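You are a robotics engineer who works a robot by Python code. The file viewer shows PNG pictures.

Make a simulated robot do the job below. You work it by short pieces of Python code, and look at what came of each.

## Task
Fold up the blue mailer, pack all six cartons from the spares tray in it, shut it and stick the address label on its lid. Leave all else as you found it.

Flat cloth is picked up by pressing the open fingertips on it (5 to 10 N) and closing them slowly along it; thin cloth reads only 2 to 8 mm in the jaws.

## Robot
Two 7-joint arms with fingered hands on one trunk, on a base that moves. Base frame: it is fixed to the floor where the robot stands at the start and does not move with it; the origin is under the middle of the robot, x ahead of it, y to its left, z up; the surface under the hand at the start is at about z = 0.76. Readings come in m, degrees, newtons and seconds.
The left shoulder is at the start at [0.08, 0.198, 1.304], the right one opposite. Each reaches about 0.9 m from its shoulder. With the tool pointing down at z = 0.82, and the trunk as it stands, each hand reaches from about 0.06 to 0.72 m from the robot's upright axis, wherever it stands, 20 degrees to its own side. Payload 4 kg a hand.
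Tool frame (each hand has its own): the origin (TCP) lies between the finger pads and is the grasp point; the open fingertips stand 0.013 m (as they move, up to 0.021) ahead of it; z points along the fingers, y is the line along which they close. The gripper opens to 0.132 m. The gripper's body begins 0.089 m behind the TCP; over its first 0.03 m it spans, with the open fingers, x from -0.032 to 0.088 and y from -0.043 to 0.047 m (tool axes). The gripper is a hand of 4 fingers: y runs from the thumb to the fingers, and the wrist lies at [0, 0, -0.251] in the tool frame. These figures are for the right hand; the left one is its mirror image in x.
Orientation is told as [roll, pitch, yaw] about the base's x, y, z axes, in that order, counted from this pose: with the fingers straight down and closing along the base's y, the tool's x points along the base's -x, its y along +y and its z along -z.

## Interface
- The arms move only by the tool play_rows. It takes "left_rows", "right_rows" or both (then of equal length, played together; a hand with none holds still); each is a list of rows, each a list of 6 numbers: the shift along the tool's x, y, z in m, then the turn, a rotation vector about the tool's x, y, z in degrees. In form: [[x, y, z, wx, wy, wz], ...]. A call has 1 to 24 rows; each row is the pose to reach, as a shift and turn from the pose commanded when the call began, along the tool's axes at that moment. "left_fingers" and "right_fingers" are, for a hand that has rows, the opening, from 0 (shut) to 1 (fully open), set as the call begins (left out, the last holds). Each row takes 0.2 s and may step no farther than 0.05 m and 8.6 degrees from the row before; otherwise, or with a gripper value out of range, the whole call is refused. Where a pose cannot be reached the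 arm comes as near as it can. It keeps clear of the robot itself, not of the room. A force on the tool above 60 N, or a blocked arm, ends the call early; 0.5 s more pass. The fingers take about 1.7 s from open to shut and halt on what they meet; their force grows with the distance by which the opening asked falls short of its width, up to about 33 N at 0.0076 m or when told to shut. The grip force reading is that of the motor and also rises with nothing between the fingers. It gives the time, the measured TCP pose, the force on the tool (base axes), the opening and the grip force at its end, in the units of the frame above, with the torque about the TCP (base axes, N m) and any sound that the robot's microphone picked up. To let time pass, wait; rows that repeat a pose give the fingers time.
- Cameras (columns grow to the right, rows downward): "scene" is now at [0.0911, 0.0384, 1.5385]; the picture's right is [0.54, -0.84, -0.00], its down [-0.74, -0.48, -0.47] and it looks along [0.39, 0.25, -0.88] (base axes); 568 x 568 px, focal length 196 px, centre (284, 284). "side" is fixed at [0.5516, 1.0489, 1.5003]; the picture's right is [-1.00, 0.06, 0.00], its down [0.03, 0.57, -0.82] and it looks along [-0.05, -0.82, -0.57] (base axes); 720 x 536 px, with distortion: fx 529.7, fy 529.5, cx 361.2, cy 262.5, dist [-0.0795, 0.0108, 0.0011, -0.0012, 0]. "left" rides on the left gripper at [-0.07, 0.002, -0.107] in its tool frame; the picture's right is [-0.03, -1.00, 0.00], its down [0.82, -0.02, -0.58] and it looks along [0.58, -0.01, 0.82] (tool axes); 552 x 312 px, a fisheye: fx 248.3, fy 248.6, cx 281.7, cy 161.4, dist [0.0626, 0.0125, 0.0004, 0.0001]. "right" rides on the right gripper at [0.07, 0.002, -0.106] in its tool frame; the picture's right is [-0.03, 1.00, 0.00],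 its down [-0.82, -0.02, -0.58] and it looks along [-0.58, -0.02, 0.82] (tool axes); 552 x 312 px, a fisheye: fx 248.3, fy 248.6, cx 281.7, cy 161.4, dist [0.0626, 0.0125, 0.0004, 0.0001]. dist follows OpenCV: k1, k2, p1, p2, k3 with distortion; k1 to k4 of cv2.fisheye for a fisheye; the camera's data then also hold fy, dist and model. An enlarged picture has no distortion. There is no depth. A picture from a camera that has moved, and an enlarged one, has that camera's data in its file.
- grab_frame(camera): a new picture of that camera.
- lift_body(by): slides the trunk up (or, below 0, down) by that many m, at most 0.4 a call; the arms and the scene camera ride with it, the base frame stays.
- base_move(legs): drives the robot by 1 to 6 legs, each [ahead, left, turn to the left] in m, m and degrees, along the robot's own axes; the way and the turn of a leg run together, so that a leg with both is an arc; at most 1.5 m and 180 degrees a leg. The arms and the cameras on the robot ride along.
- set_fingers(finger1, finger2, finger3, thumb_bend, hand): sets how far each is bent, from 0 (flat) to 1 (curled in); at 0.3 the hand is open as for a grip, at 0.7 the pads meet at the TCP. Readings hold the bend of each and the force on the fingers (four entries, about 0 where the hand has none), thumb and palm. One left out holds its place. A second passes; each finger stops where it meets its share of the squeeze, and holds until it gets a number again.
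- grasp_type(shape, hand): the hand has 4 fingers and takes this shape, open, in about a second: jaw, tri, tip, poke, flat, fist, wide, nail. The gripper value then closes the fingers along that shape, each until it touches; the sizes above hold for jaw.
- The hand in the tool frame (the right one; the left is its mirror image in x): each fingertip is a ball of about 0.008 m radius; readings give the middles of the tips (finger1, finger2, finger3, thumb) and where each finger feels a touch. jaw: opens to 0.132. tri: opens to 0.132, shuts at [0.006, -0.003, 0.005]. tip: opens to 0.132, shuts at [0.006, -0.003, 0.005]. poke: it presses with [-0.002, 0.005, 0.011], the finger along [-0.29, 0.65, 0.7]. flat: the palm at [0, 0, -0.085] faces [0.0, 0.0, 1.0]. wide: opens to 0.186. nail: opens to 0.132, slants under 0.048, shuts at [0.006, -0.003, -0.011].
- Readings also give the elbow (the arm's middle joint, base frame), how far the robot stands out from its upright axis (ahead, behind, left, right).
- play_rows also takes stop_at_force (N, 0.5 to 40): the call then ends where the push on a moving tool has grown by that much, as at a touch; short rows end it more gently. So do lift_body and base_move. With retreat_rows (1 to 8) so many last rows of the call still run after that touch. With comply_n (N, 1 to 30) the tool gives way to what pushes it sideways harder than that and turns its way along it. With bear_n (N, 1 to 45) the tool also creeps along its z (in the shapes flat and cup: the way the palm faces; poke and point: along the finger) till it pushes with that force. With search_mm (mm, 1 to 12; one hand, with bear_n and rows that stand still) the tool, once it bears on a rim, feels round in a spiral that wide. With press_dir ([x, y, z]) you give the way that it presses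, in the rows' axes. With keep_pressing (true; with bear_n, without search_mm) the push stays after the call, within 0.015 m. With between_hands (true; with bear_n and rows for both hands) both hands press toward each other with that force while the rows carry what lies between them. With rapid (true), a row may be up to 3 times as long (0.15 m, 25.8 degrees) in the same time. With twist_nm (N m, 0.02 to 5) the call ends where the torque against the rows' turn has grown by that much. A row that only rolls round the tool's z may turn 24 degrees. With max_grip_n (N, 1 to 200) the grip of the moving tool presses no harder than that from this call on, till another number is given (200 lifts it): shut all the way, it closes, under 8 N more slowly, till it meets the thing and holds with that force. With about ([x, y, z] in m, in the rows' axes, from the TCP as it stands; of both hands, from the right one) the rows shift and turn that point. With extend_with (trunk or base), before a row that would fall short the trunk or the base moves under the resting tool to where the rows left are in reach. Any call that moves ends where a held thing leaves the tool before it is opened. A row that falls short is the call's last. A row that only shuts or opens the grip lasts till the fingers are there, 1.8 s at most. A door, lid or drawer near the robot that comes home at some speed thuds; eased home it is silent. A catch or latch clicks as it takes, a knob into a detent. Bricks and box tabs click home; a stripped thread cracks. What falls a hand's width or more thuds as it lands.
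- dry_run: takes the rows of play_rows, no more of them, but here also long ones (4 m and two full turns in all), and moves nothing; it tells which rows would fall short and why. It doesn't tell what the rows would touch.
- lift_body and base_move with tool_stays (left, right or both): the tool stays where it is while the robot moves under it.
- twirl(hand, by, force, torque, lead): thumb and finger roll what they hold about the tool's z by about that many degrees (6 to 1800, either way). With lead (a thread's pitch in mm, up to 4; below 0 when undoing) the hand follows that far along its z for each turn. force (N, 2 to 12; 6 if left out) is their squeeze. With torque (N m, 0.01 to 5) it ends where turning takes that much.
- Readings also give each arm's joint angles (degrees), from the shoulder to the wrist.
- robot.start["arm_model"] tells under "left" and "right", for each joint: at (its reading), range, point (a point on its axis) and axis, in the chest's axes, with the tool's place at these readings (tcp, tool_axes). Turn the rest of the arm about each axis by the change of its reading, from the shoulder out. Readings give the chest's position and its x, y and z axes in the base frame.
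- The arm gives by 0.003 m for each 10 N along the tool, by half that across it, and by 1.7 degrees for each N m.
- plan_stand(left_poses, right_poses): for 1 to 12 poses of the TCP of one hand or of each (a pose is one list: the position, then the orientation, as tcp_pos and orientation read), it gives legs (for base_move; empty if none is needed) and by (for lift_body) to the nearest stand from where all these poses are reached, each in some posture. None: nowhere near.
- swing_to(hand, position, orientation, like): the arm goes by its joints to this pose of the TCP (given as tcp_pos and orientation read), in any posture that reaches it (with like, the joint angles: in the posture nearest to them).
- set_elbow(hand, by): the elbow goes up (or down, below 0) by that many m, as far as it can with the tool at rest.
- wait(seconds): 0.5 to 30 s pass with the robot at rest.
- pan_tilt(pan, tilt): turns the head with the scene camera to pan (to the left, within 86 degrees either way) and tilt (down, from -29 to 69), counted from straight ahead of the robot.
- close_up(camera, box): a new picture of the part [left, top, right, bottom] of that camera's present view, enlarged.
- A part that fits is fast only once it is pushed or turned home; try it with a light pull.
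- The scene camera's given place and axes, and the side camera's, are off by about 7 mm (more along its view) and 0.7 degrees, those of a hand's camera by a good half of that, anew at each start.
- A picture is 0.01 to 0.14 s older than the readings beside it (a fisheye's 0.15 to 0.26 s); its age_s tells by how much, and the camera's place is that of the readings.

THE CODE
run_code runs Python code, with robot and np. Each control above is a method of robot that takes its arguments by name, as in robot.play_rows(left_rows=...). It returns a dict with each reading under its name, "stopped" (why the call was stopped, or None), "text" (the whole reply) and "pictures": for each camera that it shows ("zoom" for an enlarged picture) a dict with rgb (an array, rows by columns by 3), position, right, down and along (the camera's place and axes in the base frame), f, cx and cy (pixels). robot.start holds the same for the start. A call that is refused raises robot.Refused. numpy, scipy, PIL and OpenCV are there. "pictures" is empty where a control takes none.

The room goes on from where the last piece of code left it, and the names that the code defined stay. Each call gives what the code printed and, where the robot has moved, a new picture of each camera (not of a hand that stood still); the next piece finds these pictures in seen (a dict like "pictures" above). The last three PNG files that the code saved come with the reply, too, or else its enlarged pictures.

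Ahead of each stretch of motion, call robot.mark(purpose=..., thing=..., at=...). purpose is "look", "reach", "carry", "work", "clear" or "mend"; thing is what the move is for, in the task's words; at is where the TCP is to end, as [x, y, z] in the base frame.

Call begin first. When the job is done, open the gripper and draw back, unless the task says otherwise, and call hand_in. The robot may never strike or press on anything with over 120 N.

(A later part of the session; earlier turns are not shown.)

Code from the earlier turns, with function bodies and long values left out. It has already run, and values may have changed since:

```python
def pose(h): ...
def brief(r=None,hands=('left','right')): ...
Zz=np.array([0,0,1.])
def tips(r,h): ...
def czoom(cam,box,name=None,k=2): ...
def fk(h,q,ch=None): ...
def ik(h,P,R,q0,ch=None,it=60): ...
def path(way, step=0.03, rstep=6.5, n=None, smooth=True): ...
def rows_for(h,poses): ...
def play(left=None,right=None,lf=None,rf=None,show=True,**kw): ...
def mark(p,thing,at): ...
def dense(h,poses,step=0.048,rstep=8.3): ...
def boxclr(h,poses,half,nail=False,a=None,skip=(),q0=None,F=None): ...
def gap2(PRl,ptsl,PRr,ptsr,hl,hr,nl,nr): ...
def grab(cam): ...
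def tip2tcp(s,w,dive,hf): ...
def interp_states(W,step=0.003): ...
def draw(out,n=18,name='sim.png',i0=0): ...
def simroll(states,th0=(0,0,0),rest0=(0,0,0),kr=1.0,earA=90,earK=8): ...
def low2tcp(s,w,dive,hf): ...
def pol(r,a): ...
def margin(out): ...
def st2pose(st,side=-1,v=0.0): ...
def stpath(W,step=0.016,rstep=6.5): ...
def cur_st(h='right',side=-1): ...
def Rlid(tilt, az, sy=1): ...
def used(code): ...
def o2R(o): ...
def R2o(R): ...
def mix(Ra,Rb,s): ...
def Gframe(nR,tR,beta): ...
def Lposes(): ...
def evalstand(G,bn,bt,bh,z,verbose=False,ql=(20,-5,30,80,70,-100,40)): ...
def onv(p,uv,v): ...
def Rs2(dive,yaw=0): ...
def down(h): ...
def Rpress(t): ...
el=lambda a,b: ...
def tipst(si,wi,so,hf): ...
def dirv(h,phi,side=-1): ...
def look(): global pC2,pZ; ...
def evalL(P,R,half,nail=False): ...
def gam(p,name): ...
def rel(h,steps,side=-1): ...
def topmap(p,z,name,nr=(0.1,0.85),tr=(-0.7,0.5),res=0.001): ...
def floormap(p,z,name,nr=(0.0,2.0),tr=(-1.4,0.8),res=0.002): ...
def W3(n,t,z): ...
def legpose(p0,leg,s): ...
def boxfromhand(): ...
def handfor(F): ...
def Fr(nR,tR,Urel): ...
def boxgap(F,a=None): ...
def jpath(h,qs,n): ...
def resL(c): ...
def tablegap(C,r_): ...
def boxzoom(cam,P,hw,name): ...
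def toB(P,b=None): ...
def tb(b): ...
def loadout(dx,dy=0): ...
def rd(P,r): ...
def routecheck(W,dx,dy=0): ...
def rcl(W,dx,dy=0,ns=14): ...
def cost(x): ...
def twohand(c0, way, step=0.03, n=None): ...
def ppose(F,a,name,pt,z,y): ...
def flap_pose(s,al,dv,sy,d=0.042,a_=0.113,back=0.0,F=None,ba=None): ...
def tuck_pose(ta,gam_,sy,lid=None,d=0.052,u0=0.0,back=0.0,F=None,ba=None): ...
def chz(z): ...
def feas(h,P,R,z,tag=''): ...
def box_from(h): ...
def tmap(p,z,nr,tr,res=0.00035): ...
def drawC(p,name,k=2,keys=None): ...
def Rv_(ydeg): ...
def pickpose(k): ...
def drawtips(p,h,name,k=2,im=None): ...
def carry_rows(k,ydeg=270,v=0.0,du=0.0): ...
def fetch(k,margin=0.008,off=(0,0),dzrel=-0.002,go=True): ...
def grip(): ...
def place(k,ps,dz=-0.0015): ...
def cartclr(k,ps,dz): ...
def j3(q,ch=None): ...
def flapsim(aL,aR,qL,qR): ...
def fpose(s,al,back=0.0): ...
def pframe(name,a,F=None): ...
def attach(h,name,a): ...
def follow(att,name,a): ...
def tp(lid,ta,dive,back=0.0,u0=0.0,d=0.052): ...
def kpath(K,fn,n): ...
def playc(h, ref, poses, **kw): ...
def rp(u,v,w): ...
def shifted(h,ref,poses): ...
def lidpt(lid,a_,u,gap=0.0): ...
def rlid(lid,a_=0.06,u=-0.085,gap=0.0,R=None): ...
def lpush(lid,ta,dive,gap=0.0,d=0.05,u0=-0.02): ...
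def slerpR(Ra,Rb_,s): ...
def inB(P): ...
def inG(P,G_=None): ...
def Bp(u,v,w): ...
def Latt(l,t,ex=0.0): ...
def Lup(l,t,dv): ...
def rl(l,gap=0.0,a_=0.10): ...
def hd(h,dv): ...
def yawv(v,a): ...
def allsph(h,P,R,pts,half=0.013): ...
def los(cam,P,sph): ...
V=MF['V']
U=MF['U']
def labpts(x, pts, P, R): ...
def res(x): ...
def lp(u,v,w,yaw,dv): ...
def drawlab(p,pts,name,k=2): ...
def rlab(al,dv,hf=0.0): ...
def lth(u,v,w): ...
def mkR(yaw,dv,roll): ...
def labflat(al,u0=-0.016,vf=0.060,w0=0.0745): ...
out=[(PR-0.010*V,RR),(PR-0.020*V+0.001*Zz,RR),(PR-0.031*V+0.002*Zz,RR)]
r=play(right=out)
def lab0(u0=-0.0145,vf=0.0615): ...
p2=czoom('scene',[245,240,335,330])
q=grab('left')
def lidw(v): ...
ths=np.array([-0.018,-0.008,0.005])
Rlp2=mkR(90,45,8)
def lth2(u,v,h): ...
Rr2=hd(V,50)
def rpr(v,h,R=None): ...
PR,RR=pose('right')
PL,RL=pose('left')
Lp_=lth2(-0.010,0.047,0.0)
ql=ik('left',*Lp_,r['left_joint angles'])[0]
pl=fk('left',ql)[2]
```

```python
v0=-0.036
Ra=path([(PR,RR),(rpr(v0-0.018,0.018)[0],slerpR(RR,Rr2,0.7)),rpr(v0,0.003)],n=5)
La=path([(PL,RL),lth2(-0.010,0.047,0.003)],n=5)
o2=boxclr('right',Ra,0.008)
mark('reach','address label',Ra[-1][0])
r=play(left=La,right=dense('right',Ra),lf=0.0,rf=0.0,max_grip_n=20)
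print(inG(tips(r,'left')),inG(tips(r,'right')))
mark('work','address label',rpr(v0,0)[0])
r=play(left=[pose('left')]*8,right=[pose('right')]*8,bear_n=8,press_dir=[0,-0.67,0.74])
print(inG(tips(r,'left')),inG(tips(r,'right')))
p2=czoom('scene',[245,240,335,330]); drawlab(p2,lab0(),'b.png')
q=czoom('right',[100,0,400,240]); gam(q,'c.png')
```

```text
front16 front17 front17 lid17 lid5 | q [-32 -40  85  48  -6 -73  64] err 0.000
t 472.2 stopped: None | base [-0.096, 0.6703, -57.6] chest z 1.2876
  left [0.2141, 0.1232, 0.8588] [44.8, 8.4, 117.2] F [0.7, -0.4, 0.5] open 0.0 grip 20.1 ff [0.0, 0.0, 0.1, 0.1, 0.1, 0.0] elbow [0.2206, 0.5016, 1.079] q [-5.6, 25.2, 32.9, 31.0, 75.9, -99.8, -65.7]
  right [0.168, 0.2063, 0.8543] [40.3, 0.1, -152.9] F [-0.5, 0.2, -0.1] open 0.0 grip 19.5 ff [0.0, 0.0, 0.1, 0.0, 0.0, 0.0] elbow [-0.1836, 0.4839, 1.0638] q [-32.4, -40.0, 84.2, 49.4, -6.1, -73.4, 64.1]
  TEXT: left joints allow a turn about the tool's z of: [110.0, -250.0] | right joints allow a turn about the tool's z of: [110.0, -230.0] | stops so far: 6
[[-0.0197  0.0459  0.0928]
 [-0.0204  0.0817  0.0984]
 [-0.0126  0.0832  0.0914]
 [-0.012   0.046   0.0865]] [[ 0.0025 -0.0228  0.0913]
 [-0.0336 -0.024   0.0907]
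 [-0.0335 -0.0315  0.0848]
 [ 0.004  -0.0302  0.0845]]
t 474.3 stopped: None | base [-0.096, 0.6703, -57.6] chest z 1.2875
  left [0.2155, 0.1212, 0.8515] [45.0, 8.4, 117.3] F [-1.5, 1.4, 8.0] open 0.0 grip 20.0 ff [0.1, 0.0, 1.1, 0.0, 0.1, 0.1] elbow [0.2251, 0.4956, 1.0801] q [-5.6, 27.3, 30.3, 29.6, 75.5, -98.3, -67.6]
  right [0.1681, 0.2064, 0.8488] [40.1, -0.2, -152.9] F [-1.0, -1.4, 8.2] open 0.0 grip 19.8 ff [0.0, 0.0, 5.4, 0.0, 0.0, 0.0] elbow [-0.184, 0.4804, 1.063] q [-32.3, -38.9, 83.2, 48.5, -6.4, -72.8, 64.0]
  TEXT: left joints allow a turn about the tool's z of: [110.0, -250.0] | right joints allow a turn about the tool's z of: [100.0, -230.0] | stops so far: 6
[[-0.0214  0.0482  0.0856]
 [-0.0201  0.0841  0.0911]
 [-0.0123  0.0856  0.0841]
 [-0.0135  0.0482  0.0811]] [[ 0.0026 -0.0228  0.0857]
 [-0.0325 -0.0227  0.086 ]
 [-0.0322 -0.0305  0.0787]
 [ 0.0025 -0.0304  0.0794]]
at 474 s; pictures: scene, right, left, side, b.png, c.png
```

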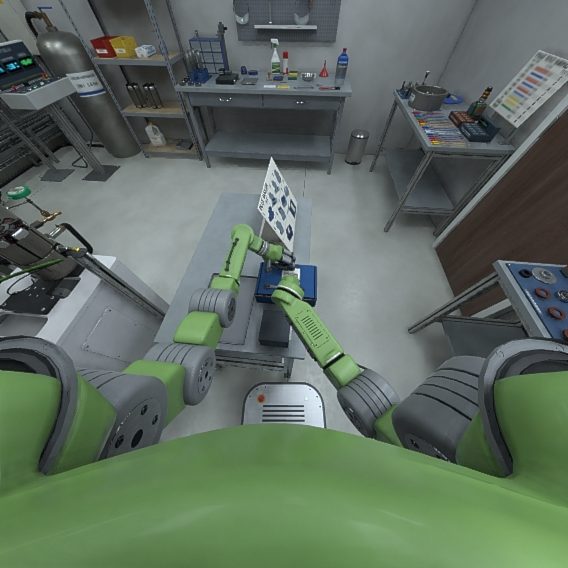

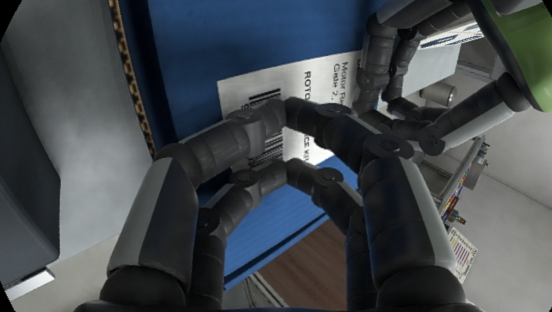

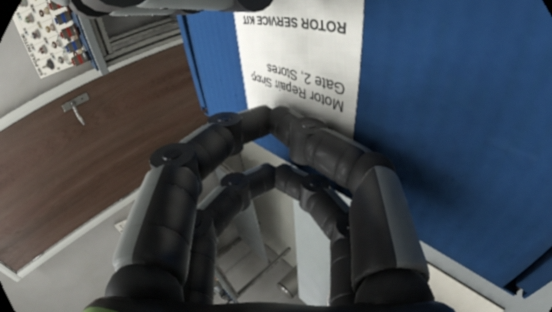

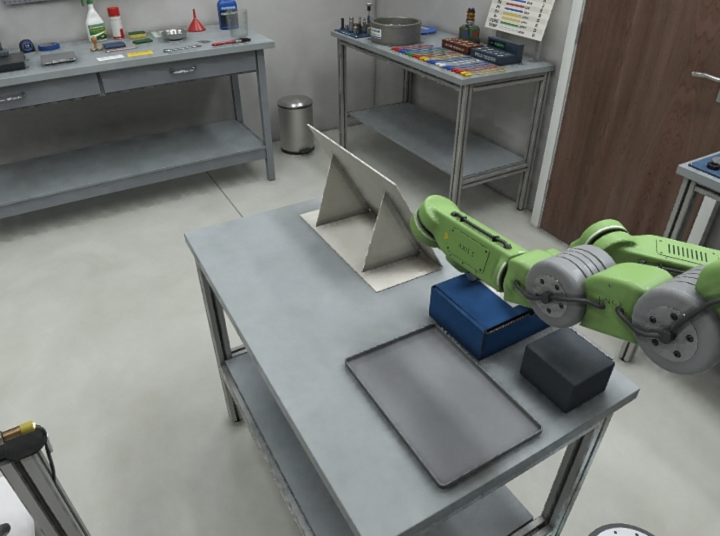

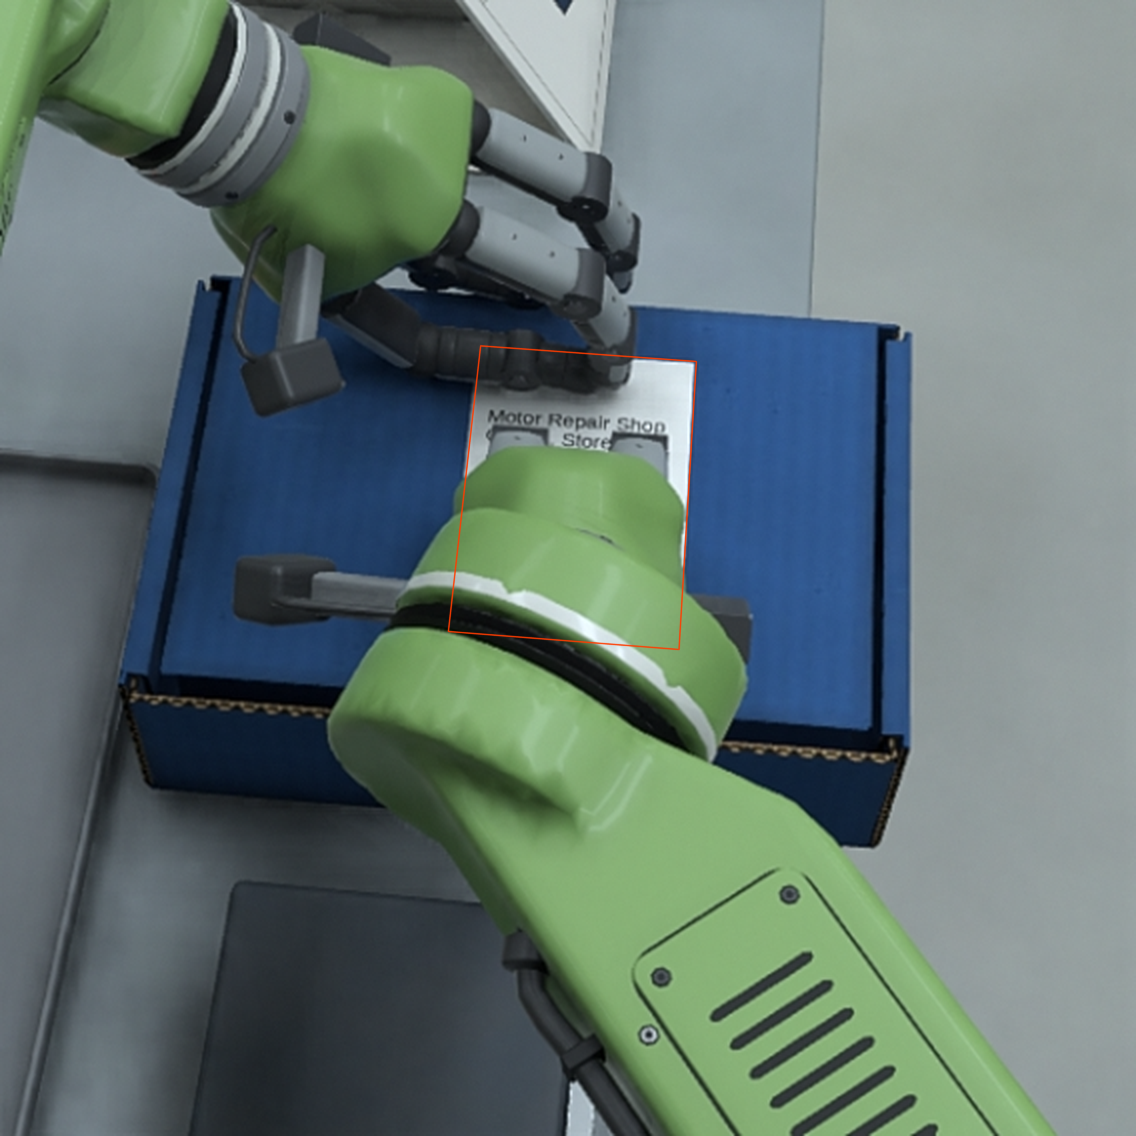

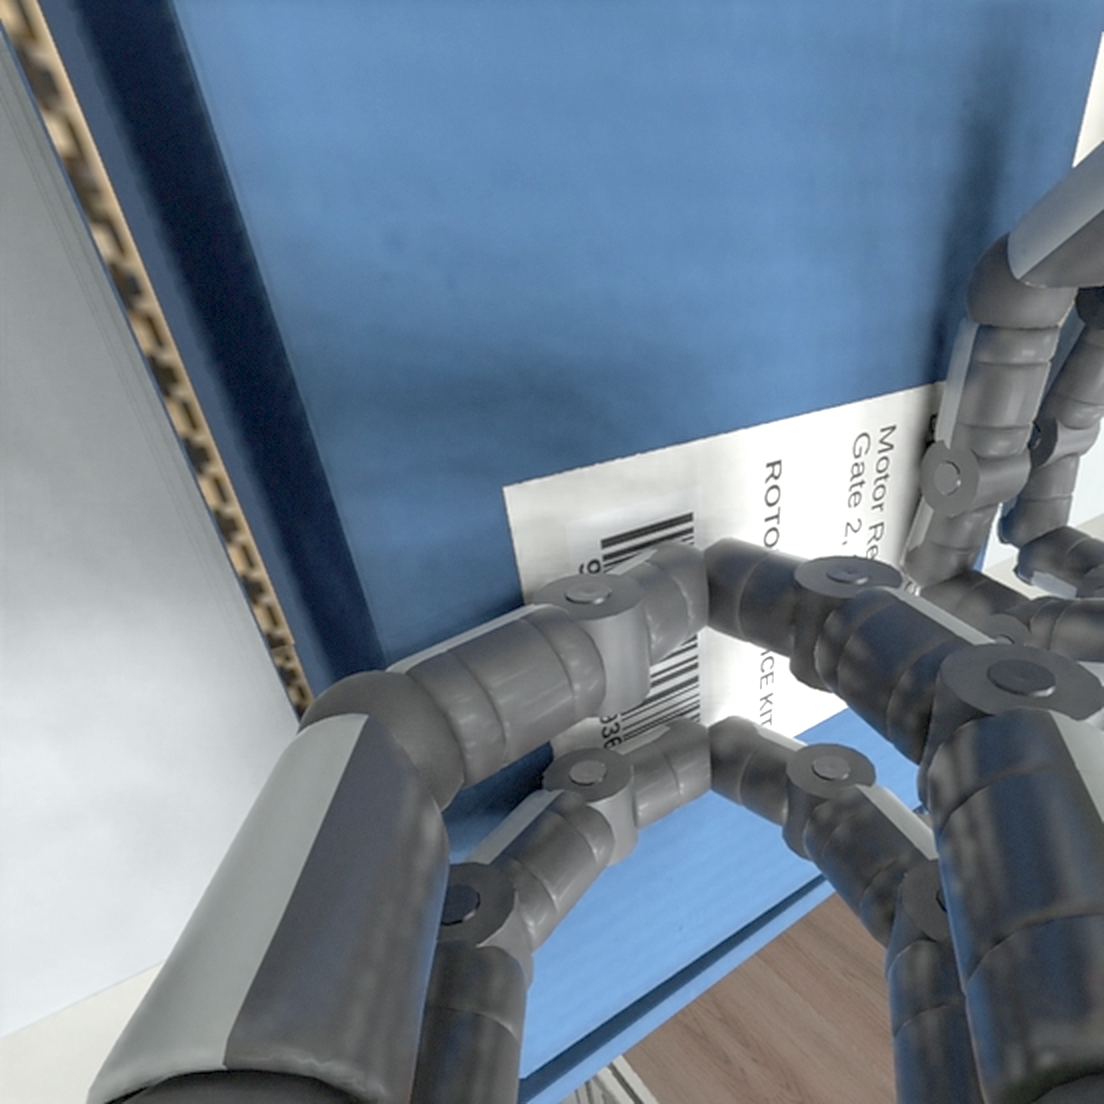

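```python
PR,RR=pose('right'); PL,RL=pose('left')
Plf=Bp(0.27,-0.07,0.17); Rlf=mkR(60,48,0)
La=path([(PL,RL),(PL+0.03*Zz+0.012*U,RL),(Bp(0.08,0.05,0.155),RL),(Plf,Rlf)],n=10)
off=np.array([0,0,0.0])
Ra=path([(PR,RR),(PR+0.011*Zz+0.002*V,RR),(PR+0.014*Zz+0.022*V,RR),(PR+0.008*Zz+0.046*V,RR)],n=5)
Ra=[Ra[0]]+Ra
ol=boxclr('left',La,np.interp(np.arange(10),[0,3,9],[0.008,0.008,0.05])); o2=boxclr('right',Ra,0.008)
g_=[round(gap2(a_,b_[2],x,y[2],0.013,0.008,False,False),3) for a_,b_,x,y in zip(La,ol,Ra,o2)]; print(g_, len(dense('left',La)))
assert min(g_)>0.025
mark('reach','address label',Ra[-1][0])
r=play(left=La[:3],right=Ra[:3],show=False)
r=play(left=dense('left',La[3:]),right=Ra[3:],lf=0.6)
mark('work','address label',pose('right')[0]-0.004*Zz)
r=play(right=[pose('right')]*8,bear_n=12,press_dir=[float(x) for x in pose('right')[1].T@(-Zz)])
print(inG(tips(r,'right')))
pA=czoom('side',[430,240,590,360]); drawlab(pA,lab0(),'a.png')
qA=czoom('right',[100,0,400,240]); gam(qA,'c.png')
```

```text
lid27 lid46 lid59 CL65 BL62 BL70 BL89 AL113 BL134 AL152 | q [  30  -14   74   45   92 -133  -34] err 0.000
lid11 lid11 lid12 lid13 lid10 lid5 | q [-28 -27  80  41  -4 -72  59] err 0.000
[np.float64(0.05), np.float64(0.052), np.float64(0.054), np.float64(0.066), np.float64(0.071), np.float64(0.072)] 10
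t 477.7 stopped: None | base [-0.096, 0.6703, -57.6] chest z 1.2886
  left [0.4021, 0.377, 0.9333] [42.1, 0.2, 147.6] F [-0.4, 0.0, 0.1] open 0.1093 grip 0.0 ff [0.0, 0.1, 0.0, 0.1, 0.0, 0.0] elbow [0.2217, 0.6568, 1.07] q [30.6, -16.1, 75.6, 46.2, 92.5, -132.6, -34.6]
  right [0.1914, 0.1667, 0.856] [40.3, -0.2, -152.5] F [-0.3, -0.4, 0.7] open 0.0 grip 20.1 ff [0.0, 0.1, 0.0, 0.0, 0.0, 0.0] elbow [-0.1547, 0.4635, 1.0644] q [-28.2, -28.3, 80.0, 42.3, -4.2, -71.5, 58.5]
  TEXT: left joints allow a turn about the tool's z of: [170.0, -220.0] | right joints allow a turn about the tool's z of: [110.0, -230.0] | stops so far: 6
t 479.4 stopped: None | base [-0.096, 0.6703, -57.6] chest z 1.2876
  left [0.402, 0.3768, 0.9333] [41.9, -0.1, 147.5] F [0.0, 0.0, -0.3] open 0.1093 grip 0.0 ff [0.0, 0.0, 0.0, 0.1, 0.0, 0.1] elbow [0.2208, 0.6552, 1.0738] q [30.4, -15.5, 75.5, 45.7, 92.5, -132.9, -34.3]
  right [0.1919, 0.1665, 0.8493] [40.3, -0.3, -152.5] F [-2.9, 1.1, 12.0] open 0.0 grip 20.2 ff [0.0, 0.0, 8.4, 0.1, 0.0, 0.0] elbow [-0.1534, 0.4611, 1.0612] q [-28.4, -27.5, 78.8, 41.7, -5.0, -70.5, 58.8]
  TEXT: right joints allow a turn about the tool's z of: [110.0, -230.0] | stops so far: 6
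[[ 0.0054  0.0234  0.0862]
 [-0.03    0.0239  0.0869]
 [-0.0294  0.016   0.0792]
 [ 0.0057  0.0151  0.0802]]
at 479 s; pictures: scene, right, left, side, a.png, c.png
```

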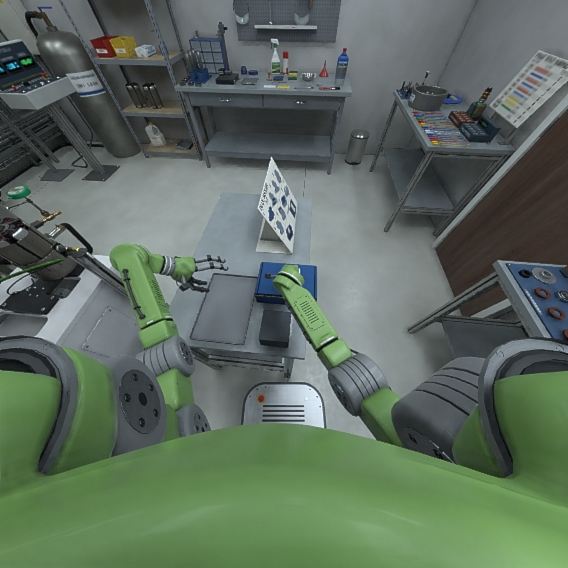

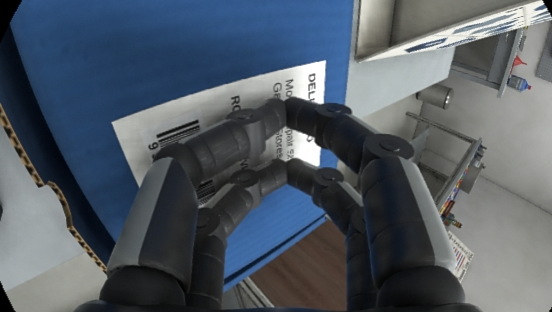

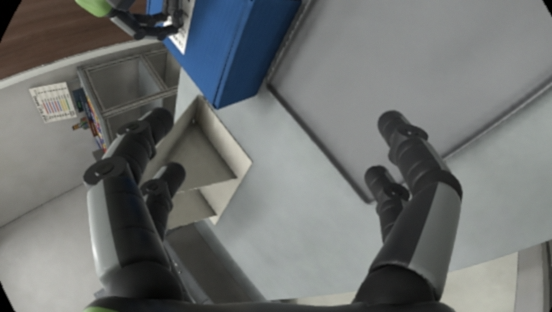

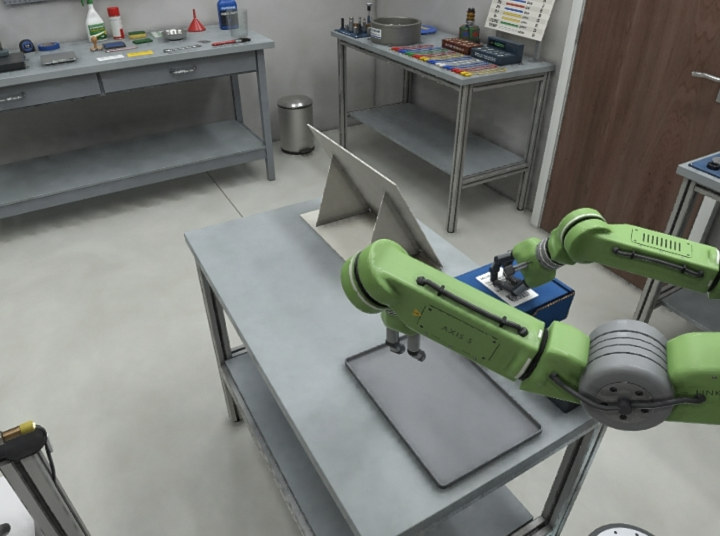

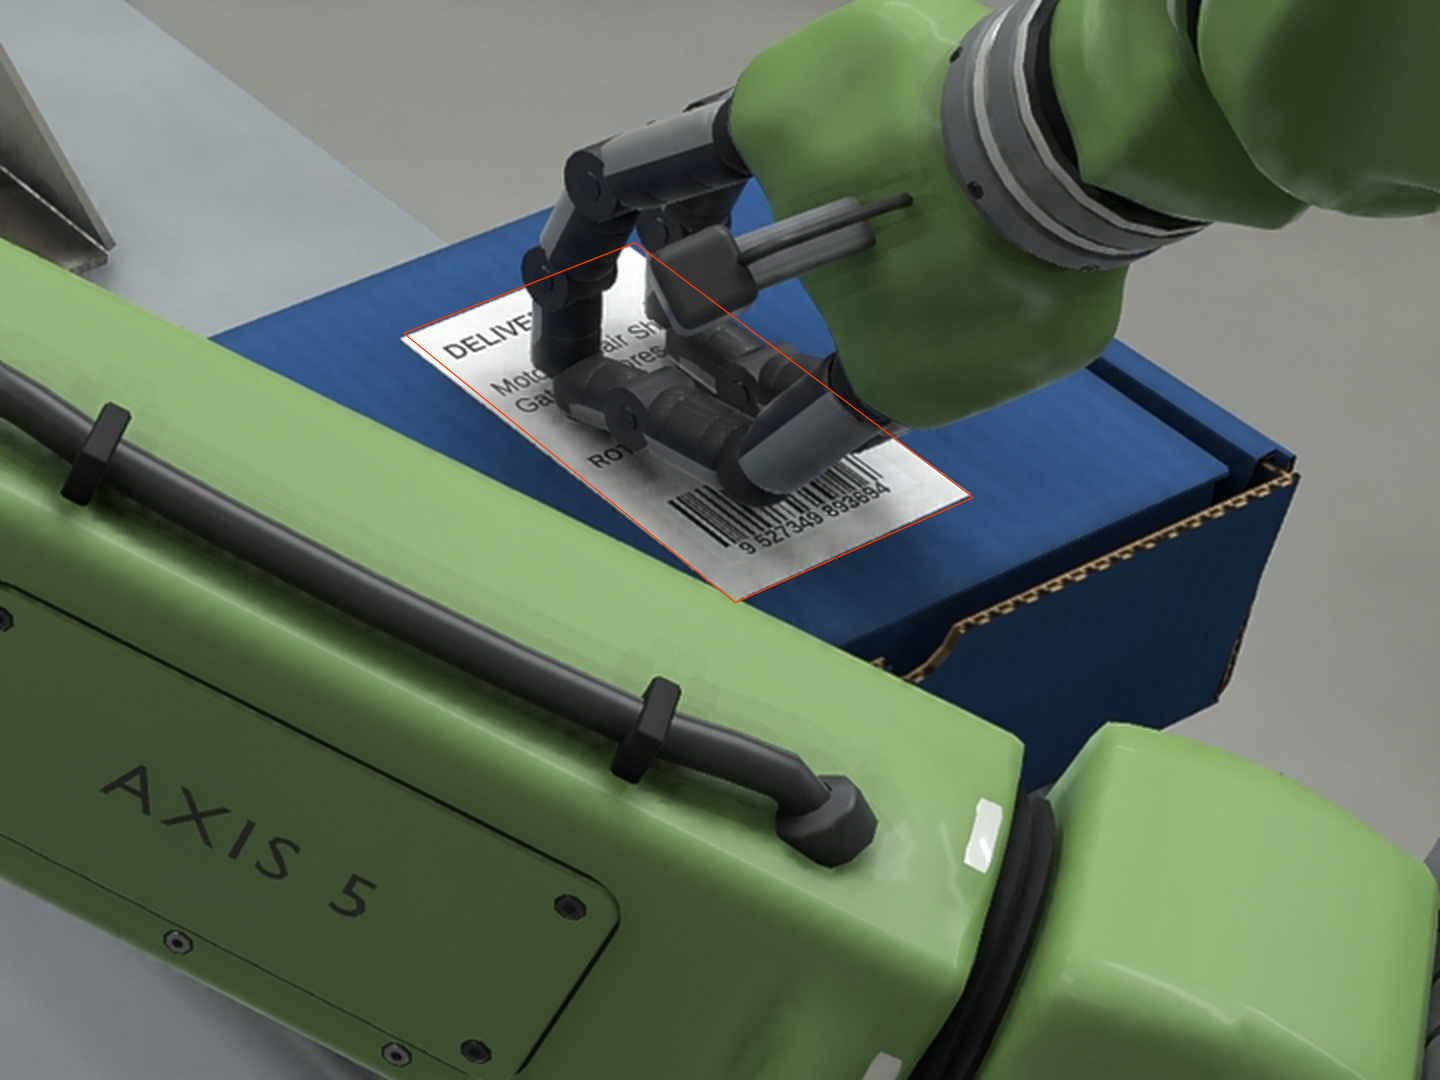

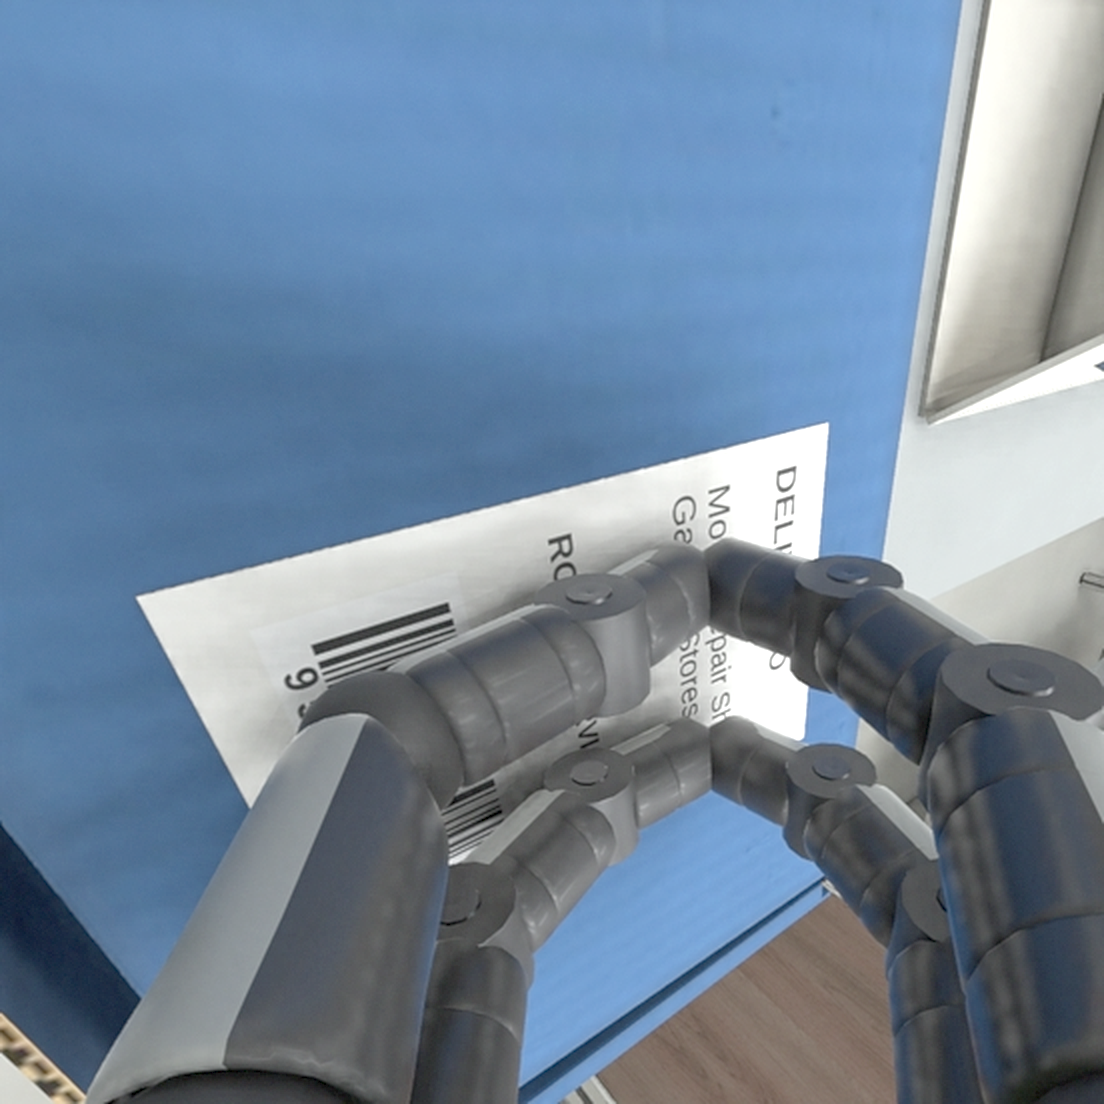

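```python
PR,RR=pose('right')
mark('work','address label',PR-0.014*V+0.002*Zz)
r=play(right=[(PR+0.003*Zz,RR)],show=False); brief(hands=('right',))
PR,RR=pose('right')
r=play(right=[(PR-0.002*V*i,RR) for i in (0,1,2,3.5,5,6.5)],bear_n=2,press_dir=[float(x) for x in RR.T@(-Zz)])
print(inG(tips(r,'right')))
pB=czoom('side',[430,240,590,360]); drawlab(pB,lab0(),'a.png')
qB=czoom('right',[100,0,400,240]); gam(qB,'c.png')
```

```text
t 479.9 stopped: None | base [-0.096, 0.6703, -57.6] chest z 1.2875
  right [0.1919, 0.1664, 0.8495] [40.4, -0.3, -152.5] F [-1.3, 0.7, 6.5] open 0.0 grip 19.8 ff [0.0, 0.0, 5.5, 0.0, 0.0, 0.1] elbow [-0.1534, 0.4611, 1.0612] q [-28.3, -27.6, 78.9, 41.8, -4.8, -70.7, 58.7]
t 481.6 stopped: None | base [-0.096, 0.6703, -57.6] chest z 1.2871
  left [0.403, 0.3753, 0.9331] [41.9, -0.2, 147.5] F [0.5, 0.2, -1.0] open 0.1093 grip 0.0 ff [0.0, 0.0, 0.0, 0.0, 0.1, 0.0] elbow [0.2191, 0.6563, 1.0747] q [30.5, -15.7, 75.7, 45.7, 92.6, -133.0, -34.3]
  right [0.1872, 0.1778, 0.8509] [40.4, -0.2, -152.5] F [0.3, -1.0, 2.6] open 0.0 grip 20.0 ff [0.1, 0.0, 1.7, 0.0, 0.0, 0.1] elbow [-0.1619, 0.4651, 1.0601] q [-29.4, -31.1, 80.3, 44.0, -5.2, -71.3, 60.0]
  TEXT: right joints allow a turn about the tool's z of: [110.0, -230.0] | stops so far: 6
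[[ 0.0064  0.0112  0.0878]
 [-0.0296  0.0114  0.0881]
 [-0.0284  0.0038  0.0808]
 [ 0.0076  0.0044  0.0818]]
at 482 s; pictures: scene, right, side, a.png, c.png
```

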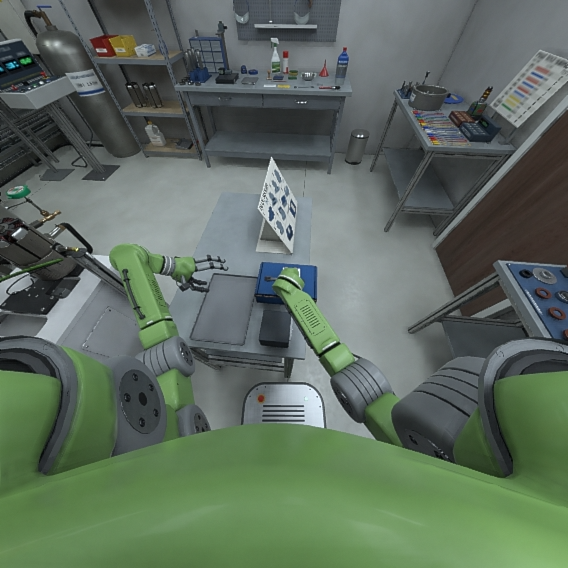

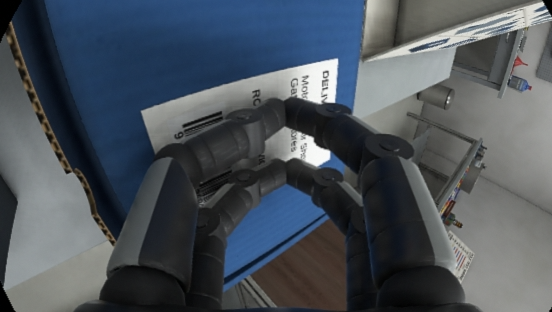

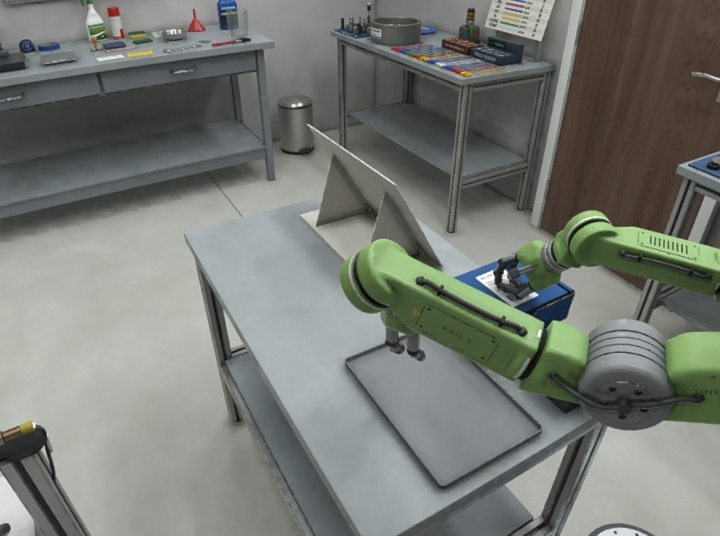

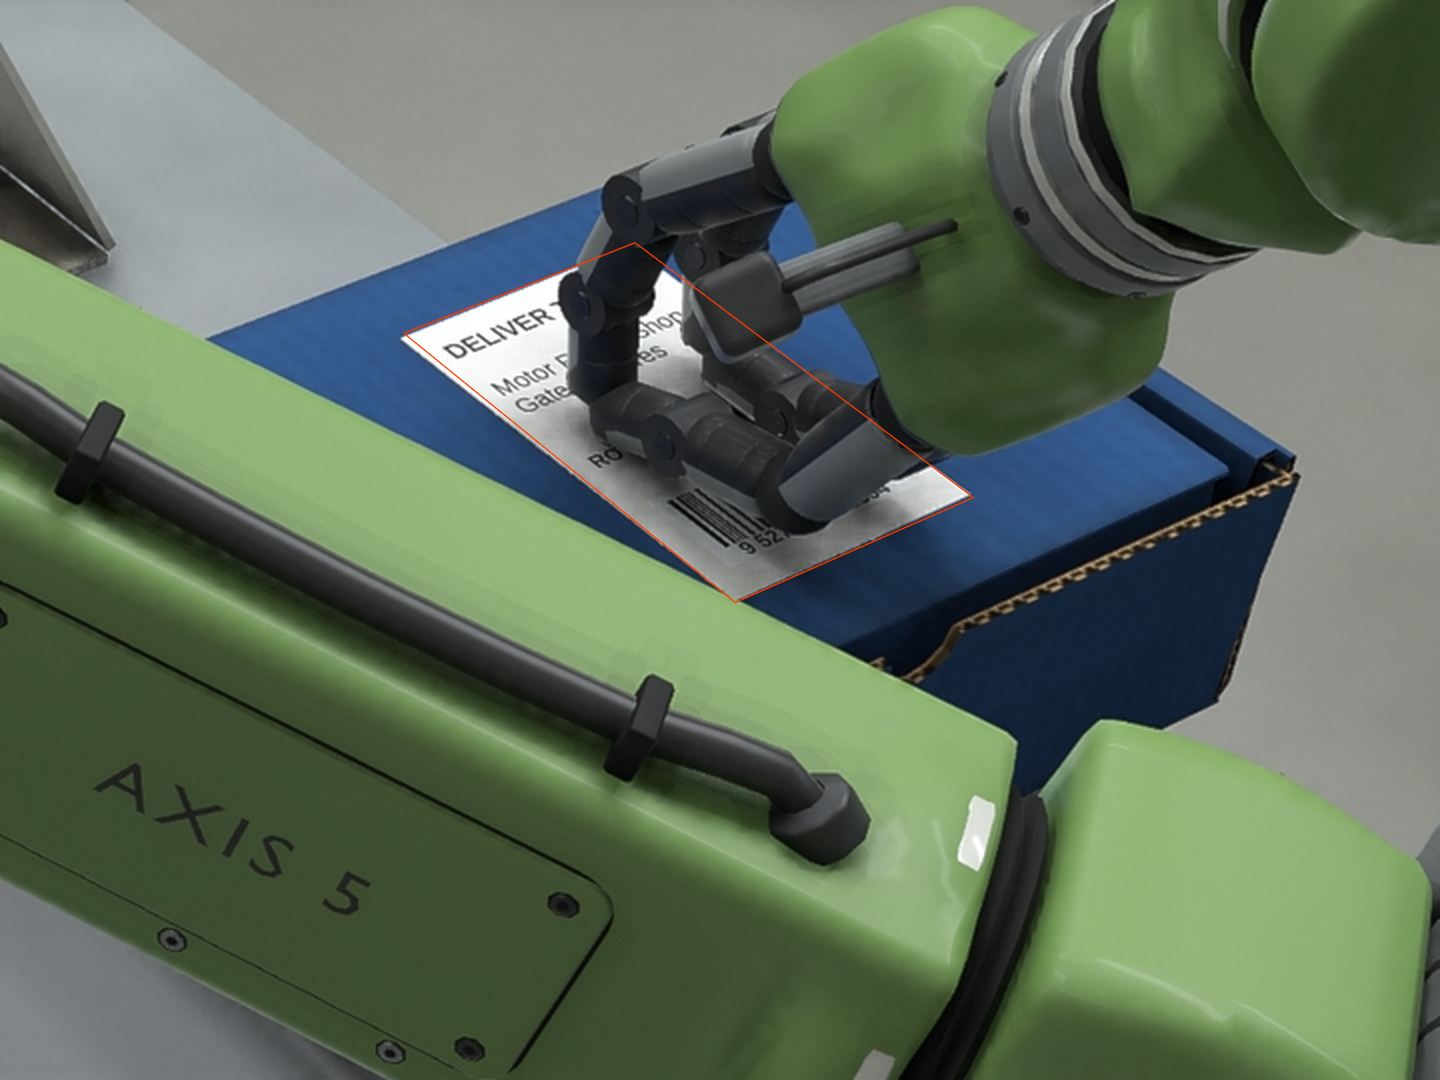

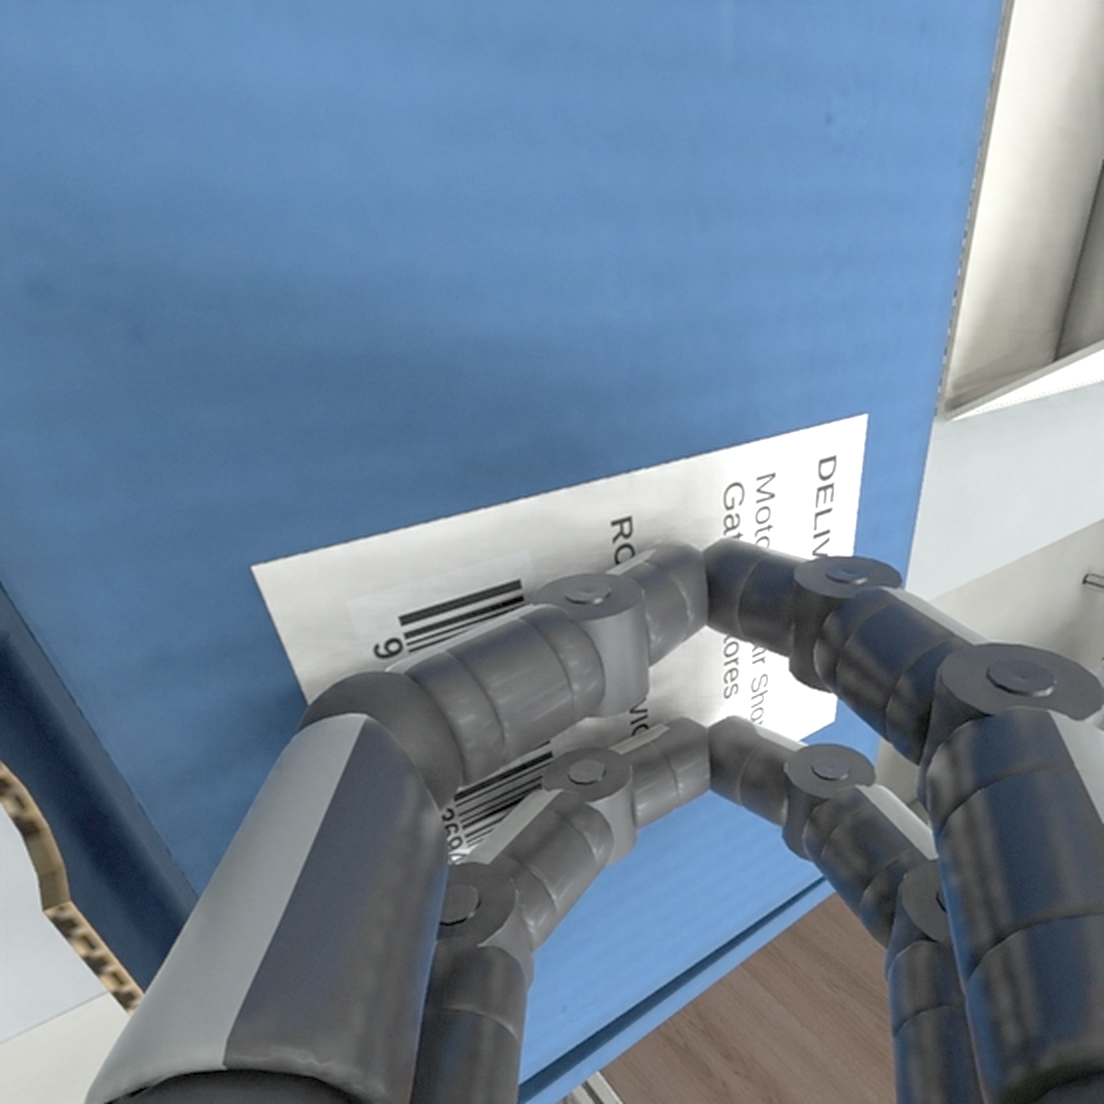

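```python
PR,RR=pose('right')
Prf=Bp(-0.23,-0.01,0.19); Rrf=hd(yawv(V,35),55)
Ra=path([(PR,RR),(PR+0.035*Zz-0.004*U,RR),(Bp(-0.08,0.01,0.165),slerpR(RR,Rrf,0.3)),(Prf,Rrf)],n=9)
o2=boxclr('right',Ra,np.interp(np.arange(9),[0,2,8],[0.008,0.008,0.064]))
for x in o2: print(np.round(x[0]).astype(int),end=' ')
d_=robot.dry_run(right_rows=rows_for('right',Ra)); print(d_['text'][:60])
assert 'every row' in d_['text']
mark('clear','mailer',Prf)
r=play(right=Ra[:3],show=False)
r=play(right=dense('right',Ra[3:]),rf=0.6)
p2=czoom('scene',[240,245,340,345]); gam(p2,'b.png')
p=czoom('side',[430,240,590,360]); gam(p,'a.png')
q=czoom('left',[120,0,360,140]); gam(q,'c.png')
```

```text
lid30 lid52 lid68 BR70 AR71 AR72 AR82 BR103 AR132 | q [  20  -40   95   54   58 -103  -14] err 0.000
[-29 -32  84  45  -3 -76  59] [-26 -36  88  48   2 -77  52] [-20 -40  91  51   9 -77  41] [-14 -43  94  54  17 -78  30] [ -7 -45  95  56  25 -80  18] [  0 -46  95  58  34 -85   9] [  7 -45  95  58  43 -90   0] [ 13 -43  95  57  51 -97  -7] [  20  -40   95   54   58 -103  -14] every row is in reach
right fingertips at the last pose, as 
t 484.1 stopped: stopped in row 5 (right hand): the arm was blocked (arm near the robot's body); the commanded pose is now the measured one | base [-0.096, 0.6703, -57.6] chest z 1.2871
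  left [0.403, 0.3753, 0.933] [41.9, -0.2, 147.5] F [0.5, -0.4, -0.3] open 0.1093 grip 0.1 ff [0.1, 0.0, 0.0, 0.0, 0.1, 0.0] elbow [0.2191, 0.6563, 1.0747] q [30.4, -15.7, 75.7, 45.7, 92.5, -133.0, -34.3]
  right [0.0671, 0.1117, 0.9469] [37.1, -0.6, -130.5] F [0.1, 0.0, 0.5] open 0.1094 grip 0.1 ff [0.0, 0.0, 0.0, 0.0, 0.0, 0.1] elbow [-0.2042, 0.4714, 1.0902] q [1.7, -46.4, 95.5, 58.3, 36.1, -85.5, 6.0]
  TEXT: right joints allow a turn about the tool's z of: [160.0, -190.0] | stops so far: 7 | stopped in row 5 (right hand): the arm was blocked (arm near the robot's body); the commanded pose is now the measured one
at 484 s; pictures: scene, right, side, b.png, a.png, c.png
```

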